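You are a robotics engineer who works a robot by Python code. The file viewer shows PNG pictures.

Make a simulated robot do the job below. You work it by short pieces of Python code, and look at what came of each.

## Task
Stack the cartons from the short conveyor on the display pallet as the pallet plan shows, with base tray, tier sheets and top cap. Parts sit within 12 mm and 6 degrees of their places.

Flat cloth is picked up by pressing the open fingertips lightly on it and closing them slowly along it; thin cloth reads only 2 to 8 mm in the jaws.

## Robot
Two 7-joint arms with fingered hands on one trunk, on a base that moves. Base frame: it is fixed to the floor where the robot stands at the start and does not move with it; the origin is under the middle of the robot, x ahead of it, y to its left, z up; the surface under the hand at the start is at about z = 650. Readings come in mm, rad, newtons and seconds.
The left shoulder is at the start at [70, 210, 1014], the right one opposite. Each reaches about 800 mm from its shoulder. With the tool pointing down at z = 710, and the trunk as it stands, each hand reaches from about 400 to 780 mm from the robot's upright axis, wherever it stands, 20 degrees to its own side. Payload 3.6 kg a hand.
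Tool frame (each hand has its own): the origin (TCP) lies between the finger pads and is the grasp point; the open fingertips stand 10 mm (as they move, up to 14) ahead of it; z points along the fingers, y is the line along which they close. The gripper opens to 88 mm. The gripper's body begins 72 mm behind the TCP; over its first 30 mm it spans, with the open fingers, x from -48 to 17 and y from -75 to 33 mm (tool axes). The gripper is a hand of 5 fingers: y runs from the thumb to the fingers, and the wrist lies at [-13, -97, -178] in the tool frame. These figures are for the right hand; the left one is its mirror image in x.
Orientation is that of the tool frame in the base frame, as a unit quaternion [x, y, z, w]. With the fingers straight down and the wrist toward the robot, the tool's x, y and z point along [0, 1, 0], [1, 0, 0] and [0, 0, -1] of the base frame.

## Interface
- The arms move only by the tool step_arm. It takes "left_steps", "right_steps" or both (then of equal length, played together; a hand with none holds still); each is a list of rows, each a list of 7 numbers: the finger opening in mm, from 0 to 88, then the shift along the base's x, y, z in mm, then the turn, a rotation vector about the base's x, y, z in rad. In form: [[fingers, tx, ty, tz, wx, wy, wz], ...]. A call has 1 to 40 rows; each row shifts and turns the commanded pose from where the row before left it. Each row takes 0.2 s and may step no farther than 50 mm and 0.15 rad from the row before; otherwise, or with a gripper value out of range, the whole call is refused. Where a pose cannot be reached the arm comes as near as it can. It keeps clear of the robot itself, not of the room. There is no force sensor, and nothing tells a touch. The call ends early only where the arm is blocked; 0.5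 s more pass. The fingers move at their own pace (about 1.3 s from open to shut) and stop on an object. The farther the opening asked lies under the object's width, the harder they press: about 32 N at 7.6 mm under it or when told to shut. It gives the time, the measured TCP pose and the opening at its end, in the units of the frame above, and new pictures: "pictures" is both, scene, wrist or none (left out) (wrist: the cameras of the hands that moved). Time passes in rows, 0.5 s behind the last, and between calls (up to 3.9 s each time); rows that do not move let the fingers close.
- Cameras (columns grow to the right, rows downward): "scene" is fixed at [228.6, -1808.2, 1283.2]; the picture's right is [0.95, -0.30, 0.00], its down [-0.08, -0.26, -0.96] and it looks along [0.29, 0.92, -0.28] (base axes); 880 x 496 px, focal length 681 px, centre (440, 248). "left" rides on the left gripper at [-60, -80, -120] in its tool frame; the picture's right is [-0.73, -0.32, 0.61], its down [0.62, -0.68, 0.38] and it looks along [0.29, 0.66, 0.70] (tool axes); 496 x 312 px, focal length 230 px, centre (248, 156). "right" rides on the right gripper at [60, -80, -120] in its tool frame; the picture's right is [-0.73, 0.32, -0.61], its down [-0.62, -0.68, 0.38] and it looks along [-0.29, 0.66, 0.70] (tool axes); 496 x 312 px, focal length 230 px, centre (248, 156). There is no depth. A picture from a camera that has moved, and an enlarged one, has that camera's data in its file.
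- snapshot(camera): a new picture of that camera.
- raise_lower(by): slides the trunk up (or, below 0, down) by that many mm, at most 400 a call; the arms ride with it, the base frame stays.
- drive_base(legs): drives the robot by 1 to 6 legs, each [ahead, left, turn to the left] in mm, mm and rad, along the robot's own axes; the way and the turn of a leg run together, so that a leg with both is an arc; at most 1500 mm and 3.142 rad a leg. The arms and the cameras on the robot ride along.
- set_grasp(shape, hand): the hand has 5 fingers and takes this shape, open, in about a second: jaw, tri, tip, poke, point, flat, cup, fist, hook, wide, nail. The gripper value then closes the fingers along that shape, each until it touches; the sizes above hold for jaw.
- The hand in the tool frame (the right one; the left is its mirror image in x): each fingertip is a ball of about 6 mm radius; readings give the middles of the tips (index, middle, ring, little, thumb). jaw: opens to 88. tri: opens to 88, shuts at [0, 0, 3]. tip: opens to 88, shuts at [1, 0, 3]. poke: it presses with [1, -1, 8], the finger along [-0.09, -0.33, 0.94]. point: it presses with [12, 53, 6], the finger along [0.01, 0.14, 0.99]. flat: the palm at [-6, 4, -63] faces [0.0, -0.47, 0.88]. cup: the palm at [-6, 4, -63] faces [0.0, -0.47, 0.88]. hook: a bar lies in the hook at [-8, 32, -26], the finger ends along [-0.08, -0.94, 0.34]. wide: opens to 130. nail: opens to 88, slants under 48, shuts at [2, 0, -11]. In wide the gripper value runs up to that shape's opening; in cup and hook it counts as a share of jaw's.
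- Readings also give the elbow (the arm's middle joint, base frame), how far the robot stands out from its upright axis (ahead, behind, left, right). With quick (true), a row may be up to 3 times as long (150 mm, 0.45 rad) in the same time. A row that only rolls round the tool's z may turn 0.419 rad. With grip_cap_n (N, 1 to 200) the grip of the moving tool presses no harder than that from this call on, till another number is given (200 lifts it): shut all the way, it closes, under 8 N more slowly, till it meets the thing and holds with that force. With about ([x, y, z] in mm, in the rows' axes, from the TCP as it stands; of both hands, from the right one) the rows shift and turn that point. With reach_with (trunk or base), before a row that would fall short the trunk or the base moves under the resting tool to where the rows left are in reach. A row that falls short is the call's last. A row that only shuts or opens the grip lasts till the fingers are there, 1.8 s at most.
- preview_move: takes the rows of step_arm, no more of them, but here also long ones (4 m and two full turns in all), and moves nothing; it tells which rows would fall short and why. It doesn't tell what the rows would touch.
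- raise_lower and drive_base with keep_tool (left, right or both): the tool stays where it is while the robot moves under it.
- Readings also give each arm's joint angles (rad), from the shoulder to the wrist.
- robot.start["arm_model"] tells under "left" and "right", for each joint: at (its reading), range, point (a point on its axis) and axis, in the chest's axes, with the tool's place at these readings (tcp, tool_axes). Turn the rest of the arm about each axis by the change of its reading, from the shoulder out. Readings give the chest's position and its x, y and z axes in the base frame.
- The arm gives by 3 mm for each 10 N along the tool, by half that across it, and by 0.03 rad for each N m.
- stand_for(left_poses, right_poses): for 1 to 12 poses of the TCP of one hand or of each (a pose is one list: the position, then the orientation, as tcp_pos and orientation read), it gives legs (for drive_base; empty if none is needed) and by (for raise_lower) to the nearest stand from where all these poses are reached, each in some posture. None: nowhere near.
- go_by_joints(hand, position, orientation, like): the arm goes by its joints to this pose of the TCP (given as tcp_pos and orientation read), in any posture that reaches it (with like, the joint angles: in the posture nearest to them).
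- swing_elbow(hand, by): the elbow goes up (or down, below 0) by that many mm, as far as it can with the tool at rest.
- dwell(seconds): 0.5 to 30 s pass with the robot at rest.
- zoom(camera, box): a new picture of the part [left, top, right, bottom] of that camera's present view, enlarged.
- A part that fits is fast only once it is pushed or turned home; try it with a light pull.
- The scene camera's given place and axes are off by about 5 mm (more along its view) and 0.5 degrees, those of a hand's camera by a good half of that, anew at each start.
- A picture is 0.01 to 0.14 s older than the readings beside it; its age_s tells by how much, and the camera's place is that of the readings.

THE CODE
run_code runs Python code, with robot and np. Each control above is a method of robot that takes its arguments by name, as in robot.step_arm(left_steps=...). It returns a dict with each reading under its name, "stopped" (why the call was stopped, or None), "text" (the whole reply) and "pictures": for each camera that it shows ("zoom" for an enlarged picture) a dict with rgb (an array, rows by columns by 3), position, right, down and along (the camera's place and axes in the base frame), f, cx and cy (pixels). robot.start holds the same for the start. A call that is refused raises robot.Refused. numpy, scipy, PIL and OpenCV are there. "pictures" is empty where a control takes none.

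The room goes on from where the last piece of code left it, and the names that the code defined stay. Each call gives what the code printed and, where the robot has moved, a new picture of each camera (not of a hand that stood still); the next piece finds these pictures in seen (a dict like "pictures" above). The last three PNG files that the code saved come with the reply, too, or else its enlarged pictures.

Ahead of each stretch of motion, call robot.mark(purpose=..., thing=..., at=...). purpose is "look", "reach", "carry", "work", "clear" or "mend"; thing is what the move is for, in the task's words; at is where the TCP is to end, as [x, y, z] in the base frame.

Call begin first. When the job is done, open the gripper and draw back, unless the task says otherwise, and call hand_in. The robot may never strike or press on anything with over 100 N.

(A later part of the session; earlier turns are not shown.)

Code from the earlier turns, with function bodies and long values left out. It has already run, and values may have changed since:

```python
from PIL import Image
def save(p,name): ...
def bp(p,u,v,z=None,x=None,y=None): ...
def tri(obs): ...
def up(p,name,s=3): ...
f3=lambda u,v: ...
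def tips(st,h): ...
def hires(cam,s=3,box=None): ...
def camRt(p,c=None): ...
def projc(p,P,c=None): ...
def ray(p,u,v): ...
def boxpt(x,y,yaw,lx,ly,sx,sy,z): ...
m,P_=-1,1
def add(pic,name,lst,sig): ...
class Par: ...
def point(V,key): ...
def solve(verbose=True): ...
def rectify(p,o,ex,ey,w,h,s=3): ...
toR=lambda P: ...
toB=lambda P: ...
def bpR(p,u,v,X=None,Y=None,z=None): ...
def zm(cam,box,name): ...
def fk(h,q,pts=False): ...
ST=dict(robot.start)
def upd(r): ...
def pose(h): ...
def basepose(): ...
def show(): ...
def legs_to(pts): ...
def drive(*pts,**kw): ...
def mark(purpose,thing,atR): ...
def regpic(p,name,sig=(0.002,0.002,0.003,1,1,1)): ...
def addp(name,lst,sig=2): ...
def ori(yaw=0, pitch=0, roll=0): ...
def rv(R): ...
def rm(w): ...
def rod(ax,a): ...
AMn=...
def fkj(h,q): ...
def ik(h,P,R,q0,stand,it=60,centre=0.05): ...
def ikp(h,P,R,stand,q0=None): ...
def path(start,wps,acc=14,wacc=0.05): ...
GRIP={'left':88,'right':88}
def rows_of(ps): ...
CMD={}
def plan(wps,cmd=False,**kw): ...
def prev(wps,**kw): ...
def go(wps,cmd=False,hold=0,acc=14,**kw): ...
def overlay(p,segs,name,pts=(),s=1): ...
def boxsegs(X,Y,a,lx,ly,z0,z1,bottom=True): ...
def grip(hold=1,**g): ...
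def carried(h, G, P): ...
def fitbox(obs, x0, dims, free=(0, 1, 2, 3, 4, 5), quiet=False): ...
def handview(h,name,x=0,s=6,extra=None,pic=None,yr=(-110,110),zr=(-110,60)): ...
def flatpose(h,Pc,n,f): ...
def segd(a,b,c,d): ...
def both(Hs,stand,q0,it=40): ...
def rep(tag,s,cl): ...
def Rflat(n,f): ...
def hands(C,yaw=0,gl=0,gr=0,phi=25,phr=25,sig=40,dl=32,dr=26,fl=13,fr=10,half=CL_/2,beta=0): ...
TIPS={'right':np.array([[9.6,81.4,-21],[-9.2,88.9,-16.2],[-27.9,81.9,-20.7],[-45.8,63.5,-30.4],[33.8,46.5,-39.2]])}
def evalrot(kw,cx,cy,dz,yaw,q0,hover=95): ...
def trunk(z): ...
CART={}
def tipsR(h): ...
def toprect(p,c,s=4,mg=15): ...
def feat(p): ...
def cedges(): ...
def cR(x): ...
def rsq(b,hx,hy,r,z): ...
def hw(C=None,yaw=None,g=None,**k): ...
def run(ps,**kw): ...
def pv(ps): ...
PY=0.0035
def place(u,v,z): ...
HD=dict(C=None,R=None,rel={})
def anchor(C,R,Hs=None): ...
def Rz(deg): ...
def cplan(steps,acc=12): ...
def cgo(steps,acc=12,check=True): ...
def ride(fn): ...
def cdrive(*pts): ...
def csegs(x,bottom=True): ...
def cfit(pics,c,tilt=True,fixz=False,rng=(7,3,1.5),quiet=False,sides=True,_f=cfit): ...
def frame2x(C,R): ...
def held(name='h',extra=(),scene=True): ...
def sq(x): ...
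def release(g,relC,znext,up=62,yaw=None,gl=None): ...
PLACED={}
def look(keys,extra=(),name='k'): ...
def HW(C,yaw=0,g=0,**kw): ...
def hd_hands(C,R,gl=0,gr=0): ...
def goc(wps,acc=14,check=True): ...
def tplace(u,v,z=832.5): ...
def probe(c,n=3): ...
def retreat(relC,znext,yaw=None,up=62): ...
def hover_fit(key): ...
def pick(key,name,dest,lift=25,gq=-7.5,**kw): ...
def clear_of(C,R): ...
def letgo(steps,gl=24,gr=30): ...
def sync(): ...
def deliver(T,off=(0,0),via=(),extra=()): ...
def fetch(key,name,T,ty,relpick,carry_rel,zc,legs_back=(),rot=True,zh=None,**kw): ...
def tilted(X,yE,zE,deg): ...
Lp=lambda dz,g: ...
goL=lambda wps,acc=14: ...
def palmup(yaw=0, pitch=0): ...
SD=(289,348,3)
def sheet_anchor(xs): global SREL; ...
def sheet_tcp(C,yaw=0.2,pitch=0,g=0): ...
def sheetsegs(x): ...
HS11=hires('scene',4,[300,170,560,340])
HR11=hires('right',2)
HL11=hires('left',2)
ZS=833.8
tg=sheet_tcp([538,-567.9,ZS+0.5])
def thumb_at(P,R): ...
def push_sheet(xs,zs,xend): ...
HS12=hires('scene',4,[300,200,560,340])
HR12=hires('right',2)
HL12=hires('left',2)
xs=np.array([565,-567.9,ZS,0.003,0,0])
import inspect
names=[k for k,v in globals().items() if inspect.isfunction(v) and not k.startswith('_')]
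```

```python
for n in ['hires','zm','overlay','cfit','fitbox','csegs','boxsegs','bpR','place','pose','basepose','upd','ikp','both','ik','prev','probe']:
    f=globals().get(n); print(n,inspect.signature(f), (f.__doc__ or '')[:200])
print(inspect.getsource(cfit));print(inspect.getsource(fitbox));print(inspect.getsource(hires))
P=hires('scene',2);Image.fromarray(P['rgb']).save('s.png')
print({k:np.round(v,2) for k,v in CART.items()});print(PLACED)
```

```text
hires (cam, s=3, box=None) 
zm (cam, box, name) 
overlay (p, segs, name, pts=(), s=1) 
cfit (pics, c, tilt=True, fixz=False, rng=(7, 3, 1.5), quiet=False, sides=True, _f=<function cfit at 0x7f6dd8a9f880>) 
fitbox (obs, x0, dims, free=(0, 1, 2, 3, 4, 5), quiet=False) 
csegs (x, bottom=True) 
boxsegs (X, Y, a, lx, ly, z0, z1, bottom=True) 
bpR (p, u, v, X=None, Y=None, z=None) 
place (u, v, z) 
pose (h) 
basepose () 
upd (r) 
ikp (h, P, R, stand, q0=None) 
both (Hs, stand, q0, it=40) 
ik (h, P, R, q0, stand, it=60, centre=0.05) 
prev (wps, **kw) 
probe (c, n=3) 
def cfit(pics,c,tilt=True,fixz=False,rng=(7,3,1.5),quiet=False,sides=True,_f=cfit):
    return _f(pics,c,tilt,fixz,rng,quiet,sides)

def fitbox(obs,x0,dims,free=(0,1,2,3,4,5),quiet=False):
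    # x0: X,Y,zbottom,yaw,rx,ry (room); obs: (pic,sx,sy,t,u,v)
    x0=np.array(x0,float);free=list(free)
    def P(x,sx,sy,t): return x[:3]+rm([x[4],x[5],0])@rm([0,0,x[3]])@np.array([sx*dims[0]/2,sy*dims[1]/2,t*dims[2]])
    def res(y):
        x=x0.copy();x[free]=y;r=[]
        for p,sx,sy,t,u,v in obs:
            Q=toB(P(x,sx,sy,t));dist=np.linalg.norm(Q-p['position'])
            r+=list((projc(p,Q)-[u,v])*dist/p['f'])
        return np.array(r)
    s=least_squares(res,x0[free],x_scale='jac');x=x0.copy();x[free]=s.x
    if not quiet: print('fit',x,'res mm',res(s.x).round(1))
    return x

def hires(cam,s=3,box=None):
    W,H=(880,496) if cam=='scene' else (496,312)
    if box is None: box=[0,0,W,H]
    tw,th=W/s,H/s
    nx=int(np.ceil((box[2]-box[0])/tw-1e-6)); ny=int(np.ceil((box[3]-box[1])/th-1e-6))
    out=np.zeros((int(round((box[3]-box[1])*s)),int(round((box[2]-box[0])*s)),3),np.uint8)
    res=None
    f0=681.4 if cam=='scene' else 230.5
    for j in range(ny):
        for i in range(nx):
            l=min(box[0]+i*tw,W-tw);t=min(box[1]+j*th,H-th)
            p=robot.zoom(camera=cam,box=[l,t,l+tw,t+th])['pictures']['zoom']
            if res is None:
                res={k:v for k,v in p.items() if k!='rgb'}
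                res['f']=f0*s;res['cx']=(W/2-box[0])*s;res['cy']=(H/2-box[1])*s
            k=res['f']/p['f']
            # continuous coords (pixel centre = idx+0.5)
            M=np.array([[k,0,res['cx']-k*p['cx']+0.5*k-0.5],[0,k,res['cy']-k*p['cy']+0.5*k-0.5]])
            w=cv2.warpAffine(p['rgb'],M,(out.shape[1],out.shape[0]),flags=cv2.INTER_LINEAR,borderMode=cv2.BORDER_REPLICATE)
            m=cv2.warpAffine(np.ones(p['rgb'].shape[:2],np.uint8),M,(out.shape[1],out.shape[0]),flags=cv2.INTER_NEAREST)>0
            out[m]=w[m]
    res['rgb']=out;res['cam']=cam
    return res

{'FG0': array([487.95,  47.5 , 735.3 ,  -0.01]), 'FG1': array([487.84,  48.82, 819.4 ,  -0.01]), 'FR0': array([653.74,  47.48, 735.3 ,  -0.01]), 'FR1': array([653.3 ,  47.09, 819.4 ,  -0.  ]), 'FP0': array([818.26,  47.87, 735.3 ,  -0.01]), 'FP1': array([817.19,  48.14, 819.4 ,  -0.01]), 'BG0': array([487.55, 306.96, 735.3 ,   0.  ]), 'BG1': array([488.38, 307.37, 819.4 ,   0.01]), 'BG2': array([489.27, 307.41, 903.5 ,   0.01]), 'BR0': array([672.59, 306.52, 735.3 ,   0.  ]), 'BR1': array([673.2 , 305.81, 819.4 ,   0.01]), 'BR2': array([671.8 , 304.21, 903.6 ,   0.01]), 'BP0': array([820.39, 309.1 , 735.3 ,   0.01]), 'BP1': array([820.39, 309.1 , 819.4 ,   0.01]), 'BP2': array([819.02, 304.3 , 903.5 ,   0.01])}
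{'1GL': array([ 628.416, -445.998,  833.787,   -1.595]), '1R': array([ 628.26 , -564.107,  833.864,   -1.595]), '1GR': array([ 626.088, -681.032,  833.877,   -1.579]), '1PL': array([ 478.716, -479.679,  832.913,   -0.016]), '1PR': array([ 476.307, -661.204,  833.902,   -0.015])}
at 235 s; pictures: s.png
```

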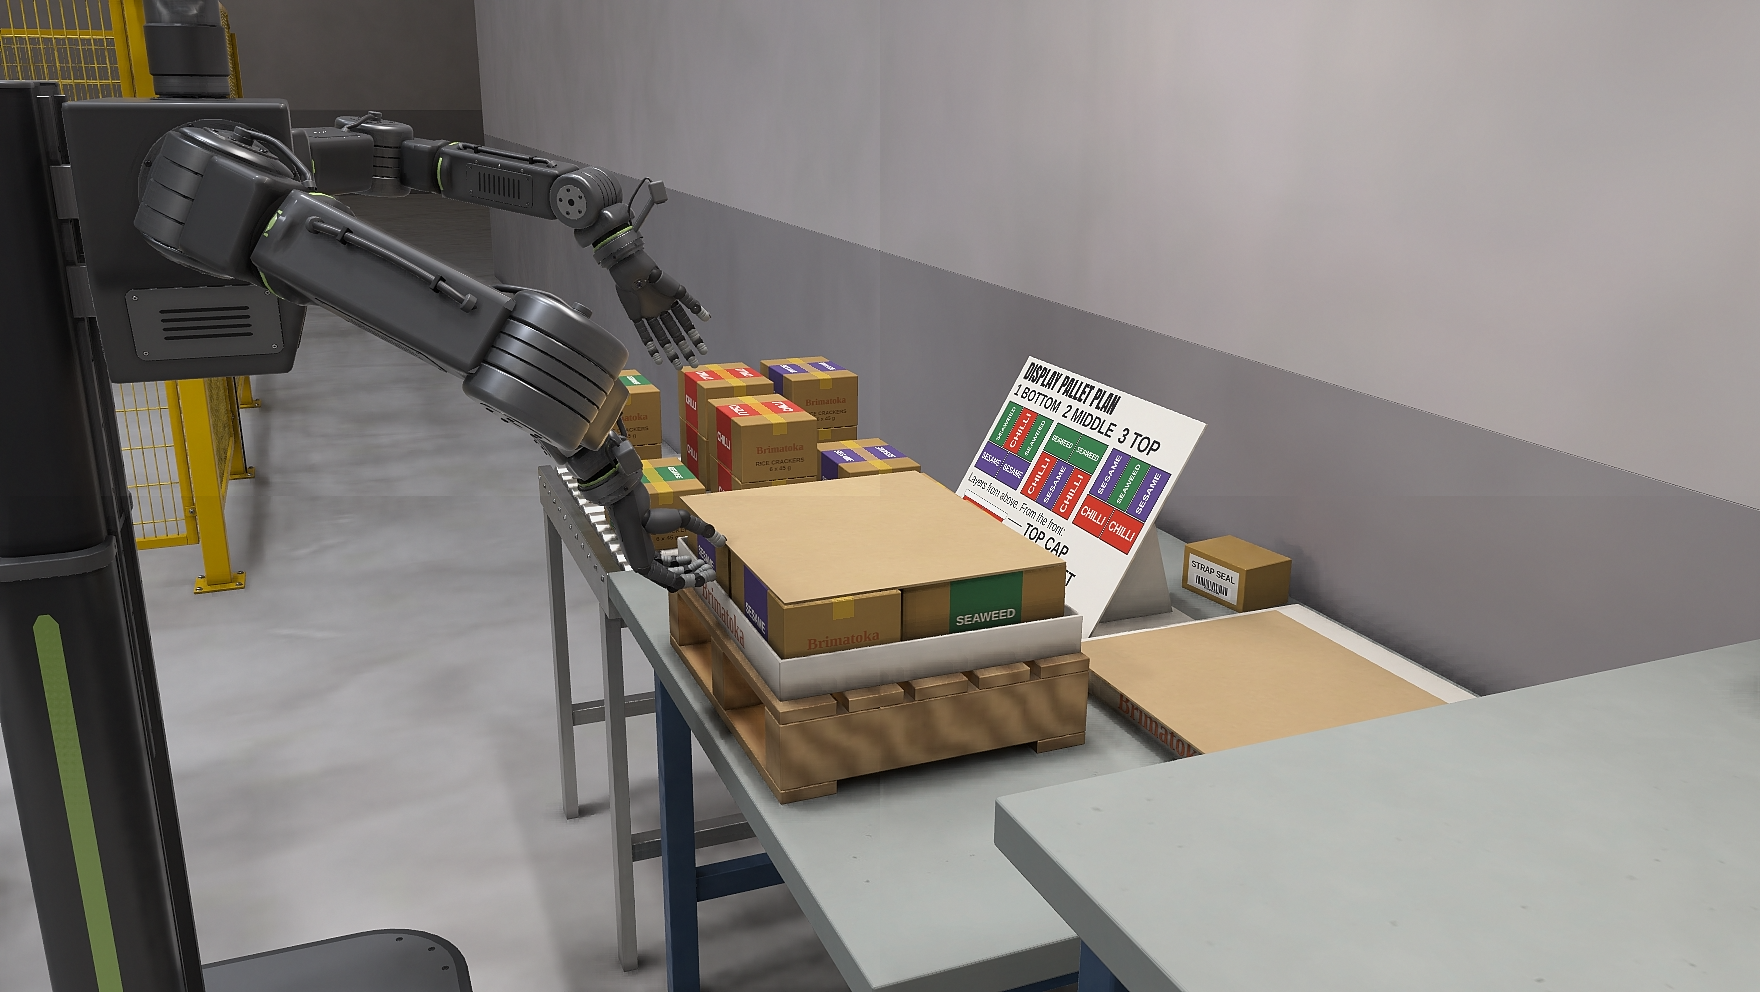

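```python
qL=np.array(ST['left_joint angles']);
s=ik('right',*HW([500,130,900])['right'][:2],[1.5,1.1,-1.7,1.5,1.0,-0.5,-1.0],(0,0,0,1187));print(s['q'],s['err'])
print(AMn['right']['rg'],AMn['left']['rg'])
def ev(C,yaw,chest,q0,**kw):
    H=HW(C,yaw,0,**kw);s,cl=both({h:H[h][:2] for h in('left','right')},(0,0,0,chest),q0,50)
    return s,cl
qR=np.array(ST['right_joint angles'])
# follow the right arm from its present posture to the HW pose
b,a=basepose();st=(b[0],b[1],0,1187);p0,R0=pose('right');H=HW([b[0]+580,b[1]+130,1000],0,14)
q=qR.copy()
for k in np.linspace(0.1,1,10):
    s=ik('right',p0+(H['right'][0]-p0)*k,rm(k*rv(H['right'][1]@R0.T))@R0,q,st,it=25);q=s['q'];print(k.round(1),q.round(2),round(s['err'],1),round(s['aerr'],3),s['pts'][3].round(0))
q0={'left':qL,'right':q};Q0=q0
print(np.degrees(np.linalg.norm(rv(H['right'][1]@R0.T))))
for ch in(1187,1230,1275):
    for nm,C,yaw,kw in[('R1',[580,130,819],0,{}),('R1',[540,130,819],0,{}),('P1',[722,30,819],0,dict(phi=35,phr=30)),('G0',[520,130,735],0,{}),('G0',[480,100,735],0,{}),('rotlow',[465,-70,921],-90,{}),('rothigh',[465,-70,1000],-90,{}),('rothigh',[465,-70,1024],-90,{}),('unrot',[600,-90,1024],0,{})]:
        rep('%d %s %s'%(ch,nm,C),*ev(C,yaw,ch,q0,**kw))
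```

```text
[ 1.722  0.325 -2.064  1.835  1.246 -1.039  0.23 ] 1.6077746776921858e-13
[[-1.152  2.967]
 [-0.401  2.566]
 [-2.566  2.566]
 [ 0.035  2.513]
 [-2.862  2.862]
 [-1.414  1.414]
 [-3.002  3.002]] [[-1.152  2.967]
 [-0.401  2.566]
 [-2.566  2.566]
 [ 0.035  2.513]
 [-2.862  2.862]
 [-1.414  1.414]
 [-3.002  3.002]]
0.1 [ 1.26  0.71 -1.89  2.07  0.52 -1.26 -1.3 ] 0.0 0.0 [ 234. -803. 1102.]
0.2 [ 1.43  0.62 -1.99  2.04  0.66 -1.23 -1.07] 0.0 0.0 [ 257. -782. 1138.]
0.3 [ 1.58  0.54 -2.09  2.01  0.81 -1.17 -0.86] 0.0 0.0 [ 274. -760. 1177.]
0.4 [ 1.7   0.46 -2.14  1.96  0.96 -1.11 -0.7 ] 0.0 0.0 [ 282. -740. 1209.]
0.5 [ 1.78  0.42 -2.15  1.91  1.1  -1.06 -0.58] 0.0 0.0 [ 285. -726. 1231.]
0.6 [ 1.82  0.38 -2.14  1.85  1.23 -1.04 -0.49] 0.0 0.0 [ 285. -717. 1247.]
0.7 [ 1.86  0.36 -2.12  1.78  1.34 -1.03 -0.41] 0.0 0.0 [ 285. -709. 1257.]
0.8 [ 1.89  0.34 -2.1   1.71  1.45 -1.03 -0.33] 0.0 0.0 [ 284. -703. 1267.]
0.9 [ 1.91  0.32 -2.08  1.64  1.56 -1.03 -0.26] 0.0 0.0 [ 284. -697. 1275.]
1.0 [ 1.93  0.3  -2.07  1.56  1.65 -1.03 -0.17] 0.0 0.0 [ 283. -691. 1282.]
101.05808239480143
1187 R1 [580, 130, 819] l e0/0.00 m0.53 [ 1.3  0.8 -1.9  1.6  1.1 -0.6  2.5] elb[ 284.  421. 1128.] | r e0/0.00 m0.40 [ 1.6  0.2 -2.2  1.3  1.3 -0.8 -0. ] elb[ 373. -238. 1167.] cl 244
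1187 R1 [540, 130, 819] l e0/0.00 m0.39 [ 1.3  0.9 -1.8  1.8  0.9 -0.7  2.6] elb[ 263.  440. 1125.] | r e0/0.00 m0.40 [ 1.6  0.2 -2.2  1.5  1.2 -0.9  0.1] elb[ 372. -254. 1172.] cl 244
1187 P1 [722, 30, 819] l e0/0.00 m0.67 [ 1.3  0.3 -1.8  0.8  1.5 -0.6  2. ] elb[ 356.  265. 1095.] | r e0/0.00 m0.43 [ 1.4  0.1 -2.1  0.7  1.6 -0.7 -0.5] elb[ 368. -231. 1125.] cl 238
1187 G0 [520, 130, 735] l e0/0.00 m0.38 [ 1.   0.9 -1.7  1.7  0.7 -0.6  2.6] elb[ 247.  428. 1063.] | r e0/0.00 m0.40 [ 1.4  0.2 -2.2  1.4  1.  -0.8  0.2] elb[ 363. -244. 1106.] cl 244
1187 G0 [480, 100, 735] l e0/0.00 m0.36 [ 0.7  0.9 -1.4  1.8  0.5 -0.7  2.6] elb[ 216.  428. 1028.] | r e0/0.00 m0.39 [ 1.3  0.3 -2.2  1.6  0.9 -0.9  0.3] elb[ 355. -284. 1105.] cl 244
1187 rotlow [465, -70, 921] l e0/0.00 m0.26 [ 1.6  0.2 -1.9  1.1  2.3 -1.2  0.5] elb[ 375.  233. 1178.] | r e0/0.00 m0.30 [ 2.1  0.  -2.3  2.2  1.8 -1.1  2. ] elb[ 345. -192. 1320.] cl 210
1187 rothigh [465, -70, 1000] l e0/0.00 m0.21 [ 1.8  0.2 -2.   1.1  2.5 -1.2  0.5] elb[ 371.  236. 1235.] | r e0/0.00 m0.32 [ 2.4  0.  -2.2  2.2  2.1 -1.1  1.8] elb[ 294. -199. 1395.] cl 209
1187 rothigh [465, -70, 1024] l e0/0.00 m0.18 [ 1.8  0.2 -2.   1.1  2.5 -1.2  0.5] elb[ 368.  236. 1249.] | r e0/0.00 m0.32 [ 2.5  0.  -2.2  2.2  2.2 -1.1  1.7] elb[ 274. -201. 1415.] cl 207
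1187 unrot [600, -90, 1024] l e0/0.00 m0.27 [ 1.7  0.3 -1.7  1.6  1.3 -1.1  2.7] elb[ 365.  283. 1222.] | r e0/0.00 m0.38 [ 2.   0.8 -2.2  1.6  1.7 -1.  -0.6] elb[ 285. -408. 1280.] cl 244
1230 R1 [580, 130, 819] l e0/0.00 m0.51 [ 1.3  0.8 -1.9  1.5  1.  -0.5  2.5] elb[ 289.  408. 1150.] | r e0/0.00 m0.40 [ 1.4  0.1 -2.2  1.2  1.3 -0.8 -0.1] elb[ 370. -229. 1176.] cl 244
1230 R1 [540, 130, 819] l e0/0.00 m0.39 [ 1.2  0.9 -1.8  1.7  0.8 -0.6  2.6] elb[ 264.  430. 1141.] | r e0/0.00 m0.40 [ 1.5  0.2 -2.2  1.4  1.1 -0.8  0.1] elb[ 369. -246. 1181.] cl 244
1230 P1 [722, 30, 819] l e0/0.00 m0.56 [ 1.2  0.2 -1.7  0.6  1.6 -0.5  1.8] elb[ 350.  234. 1110.] | r e0/0.00 m0.45 [ 1.3  0.1 -2.1  0.5  1.6 -0.6 -0.7] elb[ 357. -201. 1127.] cl 238
1230 G0 [520, 130, 735] l e0/0.00 m0.39 [ 0.9  0.8 -1.7  1.5  0.7 -0.5  2.6] elb[ 247.  412. 1082.] | r e0/0.00 m0.40 [ 1.2  0.1 -2.2  1.3  1.  -0.8  0.2] elb[ 352. -231. 1115.] cl 244
1230 G0 [480, 100, 735] l e0/0.00 m0.38 [ 0.7  0.8 -1.4  1.7  0.5 -0.7  2.6] elb[ 212.  413. 1049.] | r e0/0.00 m0.40 [ 1.2  0.3 -2.2  1.5  0.8 -0.8  0.3] elb[ 347. -272. 1116.] cl 244
1230 rotlow [465, -70, 921] l e0/0.00 m0.28 [ 1.5  0.1 -1.9  1.   2.3 -1.1  0.5] elb[ 372.  225. 1190.] | r e0/0.00 m0.27 [ 1.9  0.  -2.3  2.1  1.6 -1.1  2.1] elb[ 362. -190. 1319.] cl 208
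1230 rothigh [465, -70, 1000] l e0/0.00 m0.24 [ 1.7  0.2 -1.9  1.1  2.4 -1.2  0.5] elb[ 374.  236. 1248.] | r e0/0.00 m0.33 [ 2.2  0.  -2.2  2.2  1.9 -1.1  1.9] elb[ 325. -195. 1399.] cl 210
1230 rothigh [465, -70, 1024] l e0/0.00 m0.22 [ 1.7  0.2 -2.   1.1  2.4 -1.2  0.5] elb[ 372.  236. 1265.] | r e0/0.00 m0.32 [ 2.3  0.  -2.2  2.2  2.  -1.1  1.9] elb[ 309. -197. 1422.] cl 210
1230 unrot [600, -90, 1024] l e0/0.00 m0.26 [ 1.6  0.3 -1.6  1.6  1.2 -1.1  2.7] elb[ 367.  284. 1223.] | r e0/0.00 m0.40 [ 1.9  0.8 -2.2  1.6  1.6 -1.  -0.6] elb[ 293. -408. 1301.] cl 244
1275 R1 [580, 130, 819] l e0/0.00 m0.50 [ 1.2  0.7 -1.9  1.4  1.  -0.4  2.5] elb[ 294.  391. 1171.] | r e0/0.00 m0.40 [ 1.3  0.1 -2.2  1.1  1.3 -0.7 -0.1] elb[ 362. -215. 1185.] cl 244
1275 R1 [540, 130, 819] l e0/0.00 m0.39 [ 1.1  0.8 -1.8  1.6  0.8 -0.5  2.6] elb[ 265.  416. 1159.] | r e0/0.00 m0.40 [ 1.3  0.2 -2.2  1.3  1.1 -0.8  0.1] elb[ 362. -235. 1190.] cl 244
1275 P1 [722, 30, 819] l e25/0.03 m0.41 [ 1.1  0.1 -1.7  0.4  1.7 -0.4  1.6] elb[ 336.  215. 1124.] | r e32/0.04 m0.43 [ 1.2  0.1 -2.1  0.5  1.7 -0.6 -0.7] elb[ 346. -203. 1145.] cl 253
1275 G0 [520, 130, 735] l e0/0.00 m0.40 [ 0.8  0.7 -1.7  1.4  0.6 -0.4  2.6] elb[ 250.  390. 1104.] | r e0/0.00 m0.40 [ 1.1  0.1 -2.2  1.1  1.  -0.7  0.1] elb[ 337. -213. 1126.] cl 244
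1275 G0 [480, 100, 735] l e0/0.00 m0.39 [ 0.6  0.7 -1.4  1.5  0.5 -0.6  2.6] elb[ 211.  393. 1074.] | r e0/0.00 m0.40 [ 1.1  0.2 -2.2  1.3  0.8 -0.8  0.3] elb[ 334. -257. 1129.] cl 244
1275 rotlow [465, -70, 921] l e0/0.00 m0.29 [ 1.4  0.1 -1.9  0.9  2.2 -1.1  0.4] elb[ 367.  212. 1203.] | r e0/0.00 m0.24 [ 1.8  0.  -2.3  2.   1.5 -1.1  2.1] elb[ 372. -190. 1316.] cl 202
1275 rothigh [465, -70, 1000] l e0/0.00 m0.27 [ 1.5  0.2 -1.9  1.1  2.3 -1.1  0.5] elb[ 374.  231. 1260.] | r e0/0.00 m0.30 [ 2.   0.  -2.3  2.1  1.7 -1.1  2. ] elb[ 349. -191. 1399.] cl 210
1275 rothigh [465, -70, 1024] l e0/0.00 m0.26 [ 1.6  0.2 -1.9  1.1  2.4 -1.2  0.5] elb[ 375.  234. 1277.] | r e0/0.00 m0.31 [ 2.1  0.  -2.3  2.2  1.8 -1.1  2. ] elb[ 337. -193. 1424.] cl 210
1275 unrot [600, -90, 1024] l e0/0.00 m0.28 [ 1.4  0.3 -1.6  1.5  1.  -1.1  2.7] elb[ 363.  282. 1225.] | r e0/0.00 m0.40 [ 1.8  0.8 -2.2  1.6  1.6 -0.9 -0.6] elb[ 300. -406. 1323.] cl 244
at 235 s; pictures: none, as the robot has not moved
```

```python
b,a=basepose();H=HW([b[0]+580,b[1]+130,895],0,14);p0,R0=pose('right');sync()
print({h:H[h][0].round(1) for h in H},pose('left')[0])
Rm_=rm(0.35*rv(H['right'][1]@R0.T))@R0
W=[dict(right=(p0+[-30,0,6],R0,22),v=22,r=14),dict(right=([385,-500,905],Rm_,22),r=60),dict(right=(H['right'][0],H['right'][1],22),left=(H['left'][0],H['left'][1],0))]
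GRIP['right']=22;GRIP['left']=0
ps=plan(W);tp=np.array(ST['right_fingertips'])
for q in ps:
    t=q['right'][0]+tp@q['right'][1].T;print(q['right'][0].round(0),t[:,0].max().round(0),t[:,2].min().round(0))
print('flat tips',(H['right'][0]+TIPS['right']@H['right'][1].T).round(0))
print(pv(ps))
```

```text
{'left': array([ 499.3, -245. ,  915.2]), 'right': array([ 476.9, -471. ,  887.9])} [ 480.605 -193.483  984.7  ]
[ 405. -564.  823.] 413.0 806.0
[ 395. -564.  825.] 403.0 808.0
[ 378. -563.  830.] 386.0 812.0
[ 376. -555.  840.] 384.0 822.0
[ 378. -542.  855.] 387.0 838.0
[ 380. -528.  872.] 389.0 854.0
[ 383. -514.  888.] 391.0 871.0
[ 388. -504.  899.] 395.0 882.0
[ 396. -497.  903.] 406.0 886.0
[ 406. -493.  901.] 420.0 885.0
[ 417. -490.  899.] 436.0 883.0
[ 428. -487.  897.] 451.0 882.0
[ 438. -483.  895.] 466.0 881.0
[ 449. -480.  893.] 480.0 879.0
[ 460. -476.  891.] 494.0 878.0
[ 469. -474.  889.] 505.0 877.0
[ 475. -472.  888.] 512.0 876.0
[ 477. -471.  888.] 515.0 876.0
flat tips [[ 489. -391.  863.]
 [ 510. -391.  861.]
 [ 525. -397.  874.]
 [ 534. -410.  896.]
 [ 453. -406.  888.]]
True
at 235 s; pictures: scene
```

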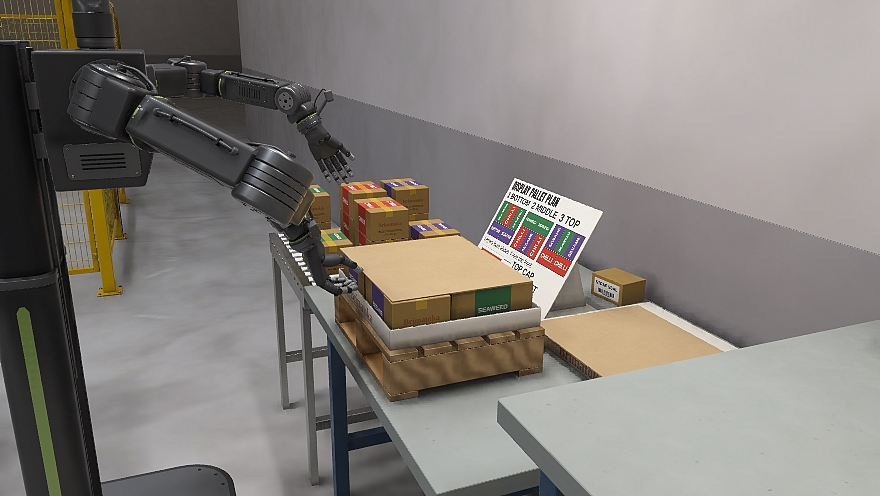

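```python
mark('clear','tier sheet',H['right'][0])
run(ps,grip_cap_n=20)
mark('reach','CHILLI carton',HW(CART['FR1'][:3])['right'][0])
trunk(1232)
upd(robot.set_grasp(shape='flat',hand='right'));GRIP['right']=0;sync();HD['C']=None
c=CART['FR1'];cdrive((c[0]-580,c[1]-130,0))
hover_fit('FR1');show()
print(np.array(ST['right_fingertips'])-TIPS['right'])
```

```text
rows 17 l off [-0.2 -0.7 -0.4] [ 0.001 -0.003 -0.   ] q[ 1.5  1.  -1.8  1.8  1.2 -0.8  2.4] r off [ 0.6  1.2 -1.2] [-0.007  0.004  0.004] q[ 1.5  0.4 -1.8  1.5  1.3 -1.2 -0.1]
chest 1229.4 None
  base [ 75.4 -85.9] 0.0 None took 2.8 s
cfit [652.4  46.7 823.8] yaw 0.01 tilt [-0. -0.] n [50, 62] med 0.61
  was [653.3  47.1 819.4] -0.09
t 244.4 base [ 75.4 -85.9] 0.0 chest z 1229.6 stopped None
  left [644.   85.4 970.7] y [ 0.445  0.594 -0.67 ] z [ 0.235 -0.8   -0.553] open 0.1 elb [ 341.  363. 1213.] q [ 1.53  0.97 -1.84  1.81  1.23 -0.75  2.4 ]
  right [ 622.  -139.9  940.8] y [ 0.297  0.819 -0.49 ] z [ 0.16  -0.549 -0.821] open 0.2 elb [ 439. -374. 1213.] q [ 1.54  0.35 -1.81  1.53  1.25 -1.16 -0.13]
[[ 0.5  0.   0. ]
 [ 0.3  0.2  0.6]
 [ 1.  -0.1  0.6]
 [-1.1  0.7  1.1]
 [ 0.9  1.5 -0.4]]
at 244 s; pictures: scene, right, left, 668_zoom.png, 669_zoom.png, 670_zoom.png
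```

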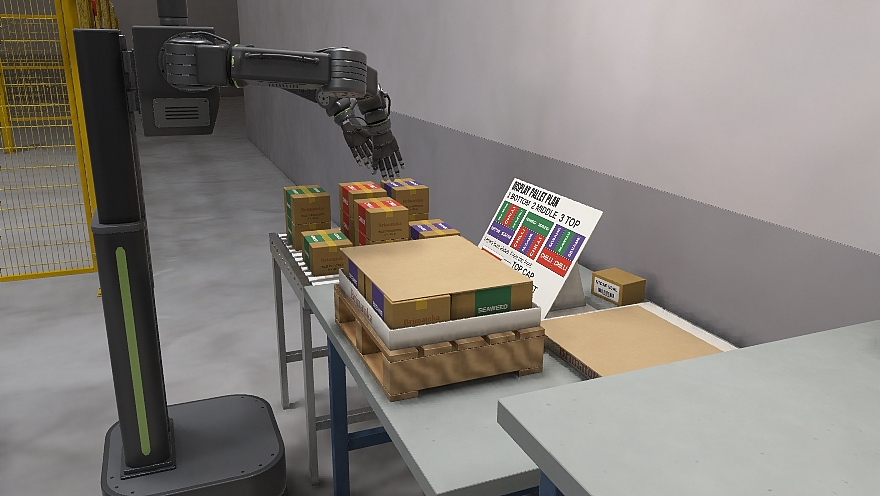

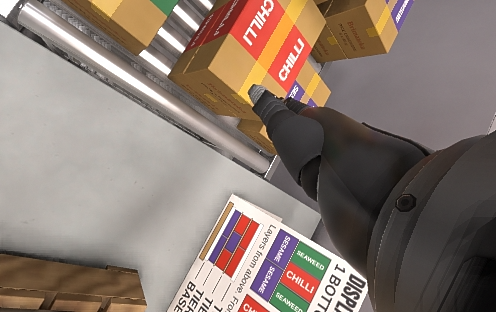

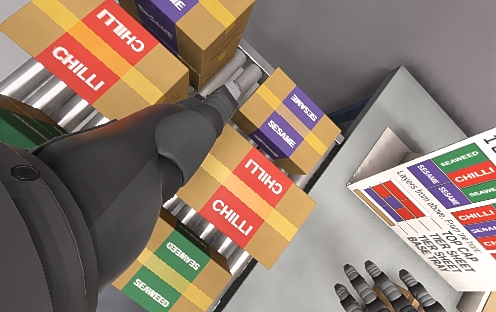

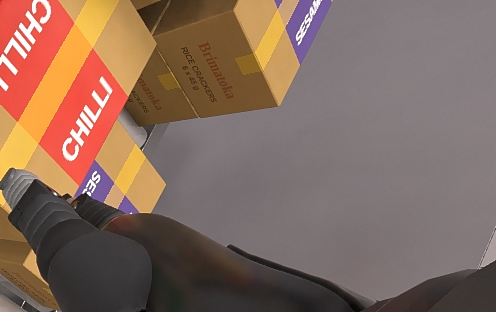

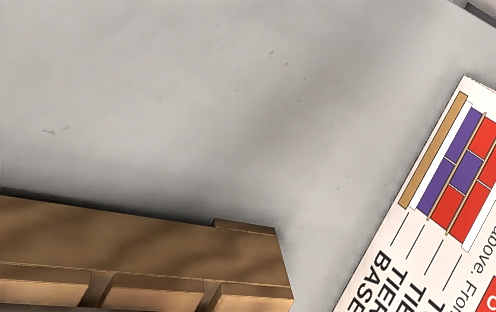

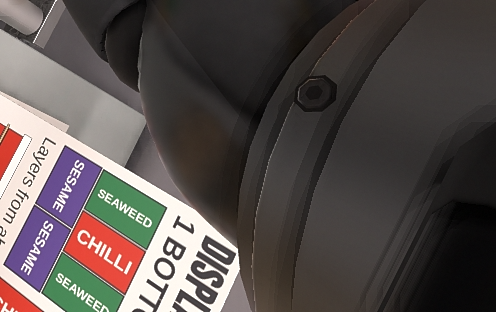

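```python
PL_=hires('left',2);PR_=hires('right',2)
for k in('FR1','BR1','FP0','FG0'):
    for pics in([PL_],[PR_],[PL_,PR_]):
        try: print(k,[p['cam'] for p in pics],end=' ');cfit(pics,CART[k],tilt=False,fixz=False,rng=(7,3,2))
        except Exception as e: print('fail',e)
sg=sum([csegs(CART[k],False) for k in('FR1','BR1','FP0','FG0','BP1')],[])
overlay(PL_,sg,'a.png');overlay(PR_,sg,'b.png')
```

```text
FR1 ['left'] cfit [652.8  44.  816.7] yaw -0.13 tilt [ 0. -0.] n [50] med 0.08
FR1 ['right'] cfit [654.8  49.4 819.2] yaw -0.29 tilt [-0. -0.] n [58] med 0.44
FR1 ['left', 'right'] cfit [652.4  46.7 823.8] yaw 0.02 tilt [-0. -0.] n [50, 59] med 0.57
BR1 ['left'] cfit [672.4 301.6 814.8] yaw -0.14 tilt [-0. -0.] n [53] med 0.16
BR1 ['right'] cfit [673.2 305.8 819.4] yaw 0.37 tilt [0. 0.] n [] 
BR1 ['left', 'right'] cfit [672.4 301.6 814.8] yaw -0.14 tilt [-0. -0.] n [53] med 0.16
FP0 ['left'] cfit [819.6  44.  730.7] yaw -1.04 tilt [-0.  0.] n [66] med 0.45
FP0 ['right'] cfit [815.5  45.5 740.7] yaw -0.94 tilt [-0. -0.] n [28] med 0.25
FP0 ['left', 'right'] cfit [816.1  46.6 739.1] yaw -1.31 tilt [ 0. -0.] n [66, 29] med 0.80
FG0 ['left'] cfit [485.6  44.4 727.3] yaw -1.24 tilt [0. 0.] n [50] med 0.25
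FG0 ['right'] cfit [488.   50.2 735.5] yaw -1.00 tilt [-0.  0.] n [3] med 0.04
FG0 ['left', 'right'] cfit [485.5  44.4 727.2] yaw -1.25 tilt [0. 0.] n [49] med 0.20
at 244 s; pictures: a.png, b.png
```

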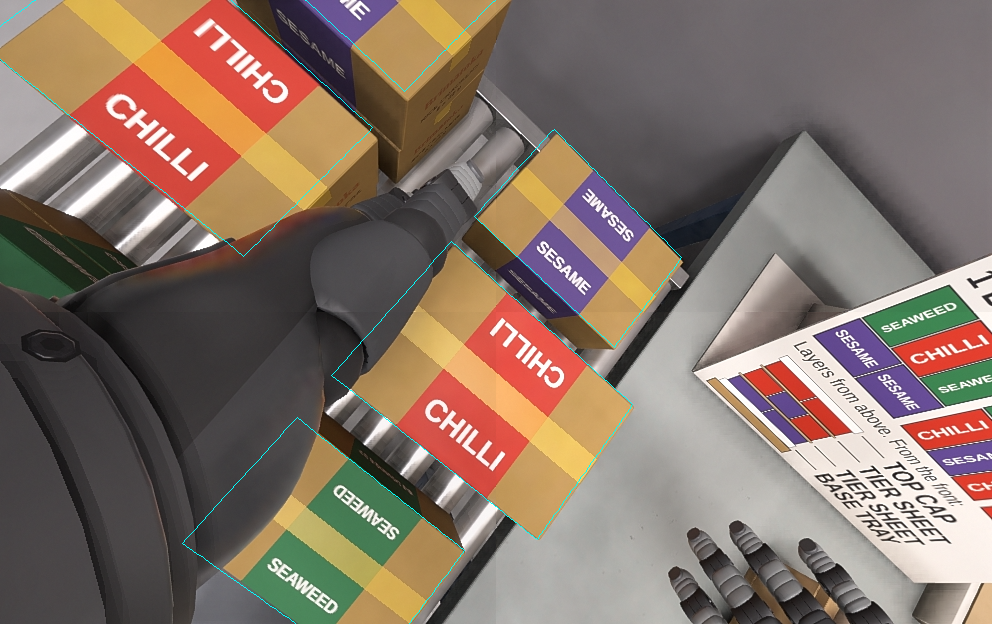

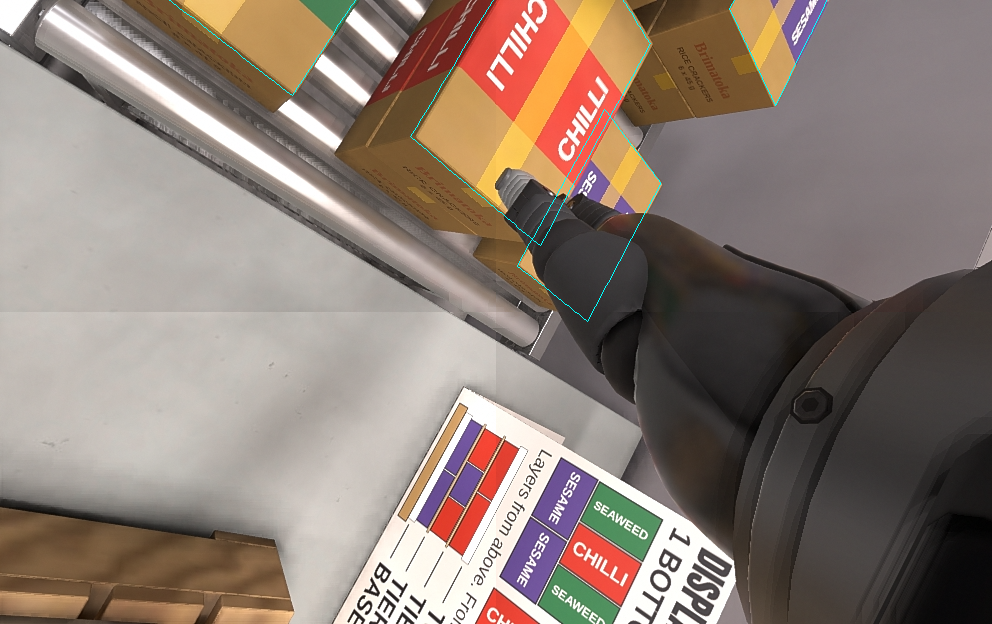

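```python
def grab(key,name,T,ty,carry_rel,zc,rot=True,lift=None,**kw):
    sync();c=CART[key];yw=np.degrees(c[3])
    goc([HW(c[:3]+[0,0,54],yw,13,v=35,r=14,**kw),HW(c[:3],yw,8,v=25,r=6,**kw),HW(c[:3],yw,-7.5,v=6,**kw)])
    anchor(c[:3],Rz(yw),CMD)
    mark('carry',name,HW(T,ty)['right'][0])
    b,a=basepose();C=HD['C'];E=np.r_[b+carry_rel,zc]
    mid=np.r_[C[:2],max(min(zc,C[2]+110),C[2]+32) if lift is None else lift]
    cgo([dict(C=C+[0,0,16],v=14,r=8),dict(C=mid,v=32,r=14 if mid[2]-C[2]<60 else 20),dict(C=E,yaw=-90 if rot else 0,v=38)])
Z2=921.1
T=place(-61,118,Z2);ty=-90+np.degrees(PY);print(T)
SS=sheetsegs(np.r_[564,-566,833.8,PY,0,0]) if True else []
grab('FR1','CHILLI carton',T,ty,(465,-70),975)
x,PL_,PR_=deliver(T,(-4,0),extra=SS)
```

```text
[ 504.887 -450.114  921.1  ]
  rows 9 l off [-0.2  3.3 -1.5] [ 0.008 -0.002  0.008] q[ 1.2  0.8 -1.9  1.6  0.9 -0.6  2.6] r off [-0.  -3.5 -0.1] [-0.003 -0.001 -0.001] q[ 1.3  0.2 -1.9  1.3  1.1 -1.  -0.1]
  took 2.3 s
  rows 20 l off [ 5.8 -2.   0.5] [-0.004 -0.017  0.016] q[ 1.4  0.2 -1.6  1.2  2.  -1.3  0.7] r off [-4.7 -2.5 -2.2] [-0.003  0.018 -0.002] q[ 1.9  0.1 -2.1  2.2  1.7 -1.3  2. ]
  took 4.7 s
cfit [ 538.2 -158.8  972.9] yaw -90.33 tilt [ 0.2 -3.8] n [53] med 0.16
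  base [  39.3 -380.2] -0.007 None took 3.0 s
cfit [ 502.8 -451.4  971.7] yaw -91.47 tilt [ 1.9 -2. ] n [50, 50] med 0.89
cfit [ 501.6 -451.9  970.7] yaw -90.90 tilt [ 1.  -3.5] n [50] med 0.12
cmd [ 503.8 -453.4  975. ] [-90.4   0.    0. ]
  left tips in carton frame [[26.9, 88.5, -15.5], [16.2, 91.2, -33.9], [-4.0, 91.4, -36.2], [-31.3, 88.6, -27.8], [26.5, 81.7, 29.5]] give [0.9 0.  0.  0.4 0. ]
  right tips in carton frame [[-17.0, -92.8, -29.5], [5.0, -92.1, -31.1], [18.4, -97.9, -18.2], [29.8, -109.4, 4.9], [-53.2, -105.2, -6.3]] give [-0.   0.1  0.6  0.6 -1.1]
target [ 504.887 -450.114  921.1  ]
at 254 s; pictures: scene, right, left, h.png
```

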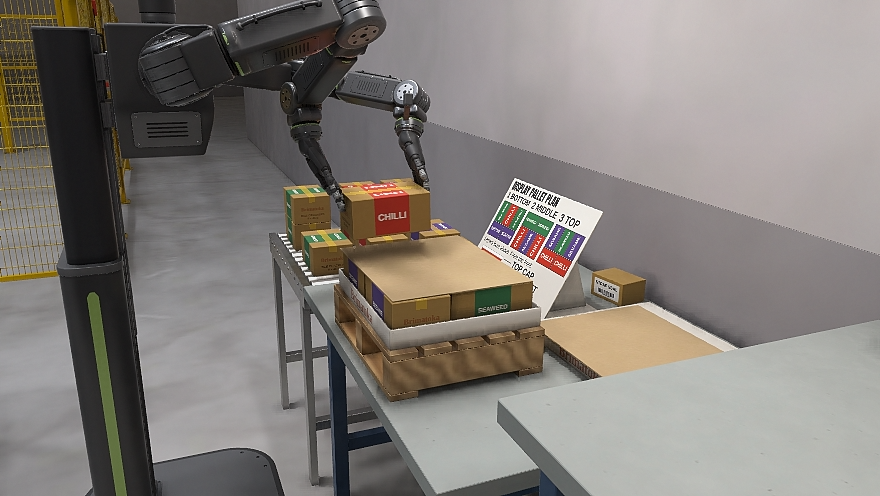

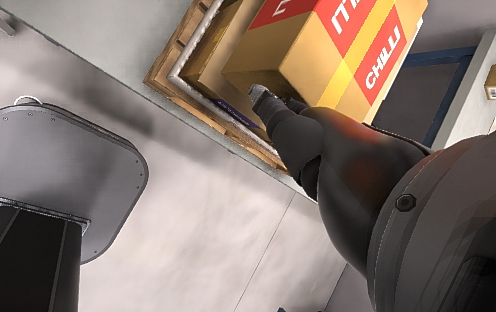

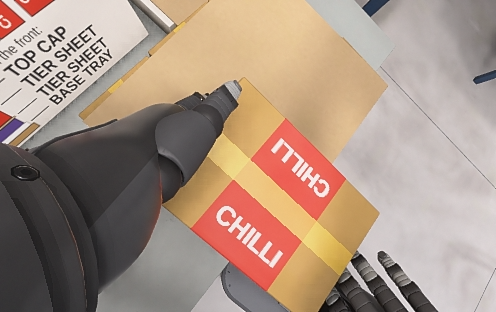

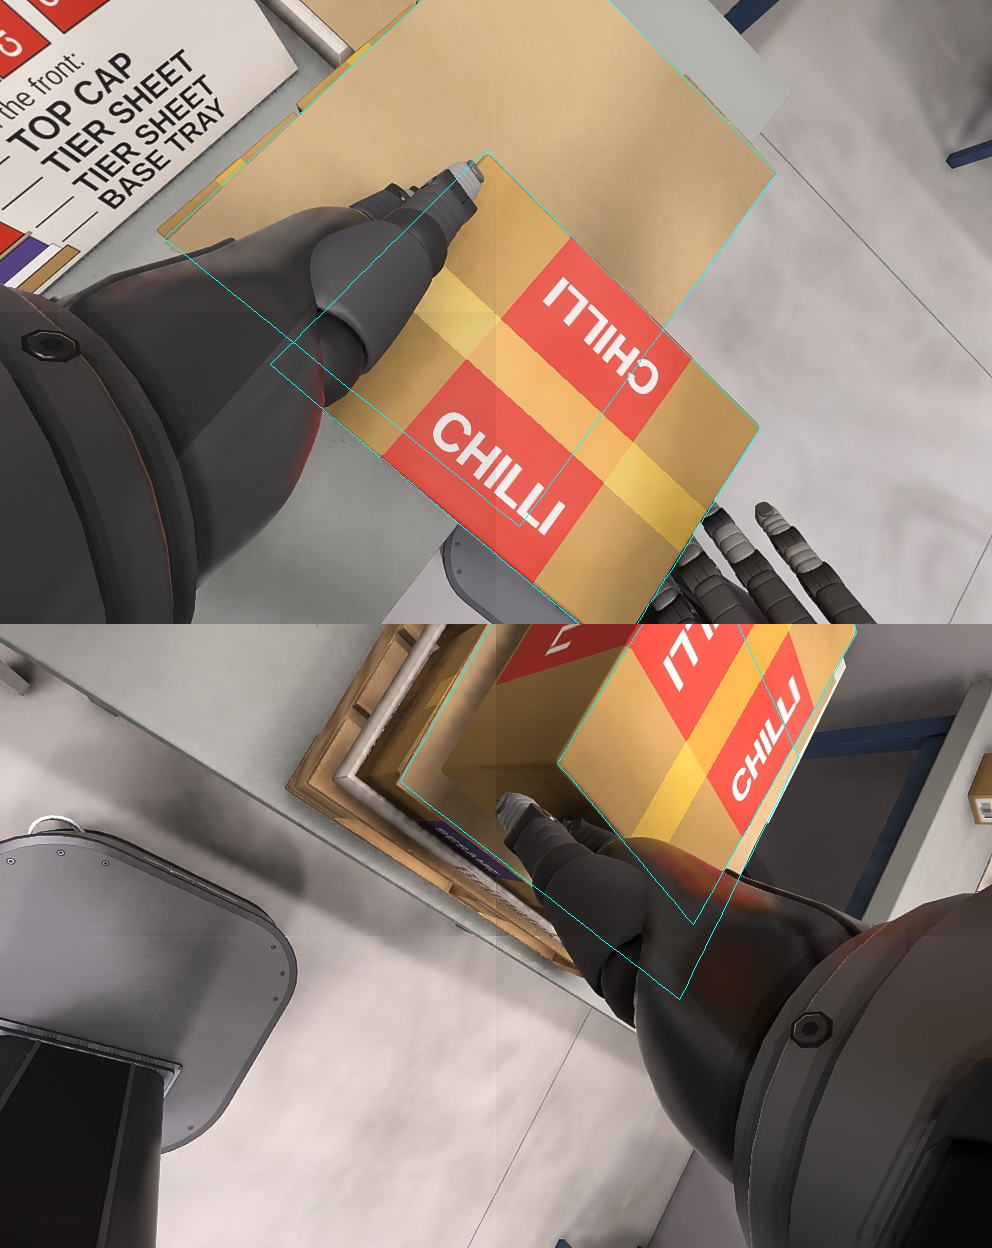

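```python
def setdown(x,name,T,ty,pre=(),k=0.5,gl=24,gr=30):
    y=x.copy();y[4:6]*=k
    anchor(y[:3],cR(y))
    mark('carry',name,hd_hands(T,Rz(ty))['right'][0])
    st=[dict(s) for s in pre]+[dict(C=T+[0,0,8],v=12 if pre else 20,r=4),dict(C=T+[0,0,-1],v=6)]
    st[0]['yaw']=ty
    letgo(st,gl,gr)
setdown(x,'CHILLI carton',T,ty)
b,a=basepose();mark('clear','CHILLI carton',HW(np.r_[b+[680,30],985])['right'][0])
retreat(np.array([680,30]),985,yaw=-90)
PLACED['2RL']=np.r_[T,np.radians(ty)];look(['2RL'],SS);
```

```text
rows 9 l off [-3.1  2.2  0.4] [-0.    -0.     0.007] q[ 1.3  0.1 -1.6  0.9  2.  -1.3  0.5] r off [-1.3  0.2  0.7] [-0.004  0.002 -0.   ] q[ 1.8  0.1 -2.2  2.2  1.6 -1.3  2.1]
  took 2.4 s
  finger clearance [-1.7 18. ]
  finger clearance [ 9.3 25.4]
  rows 16 l off [-0.9  2.2 -2.2] [ 0.005 -0.005  0.007] q[ 1.6  0.5 -1.9  1.3  1.5 -0.7  2.3] r off [-0.2  1.4  0.1] [-0.002 -0.003  0.006] q[ 1.7  0.4 -2.   1.1  1.7 -1.  -0.6]
  took 4.5 s
2RL cfit [ 501.2 -449.6  921.1] yaw -88.33 tilt [0. 0.] n [3, 84] med 0.25
    u,v [-64.7 118.6]
at 262 s; pictures: scene, right, left, ks.png, k.png
```

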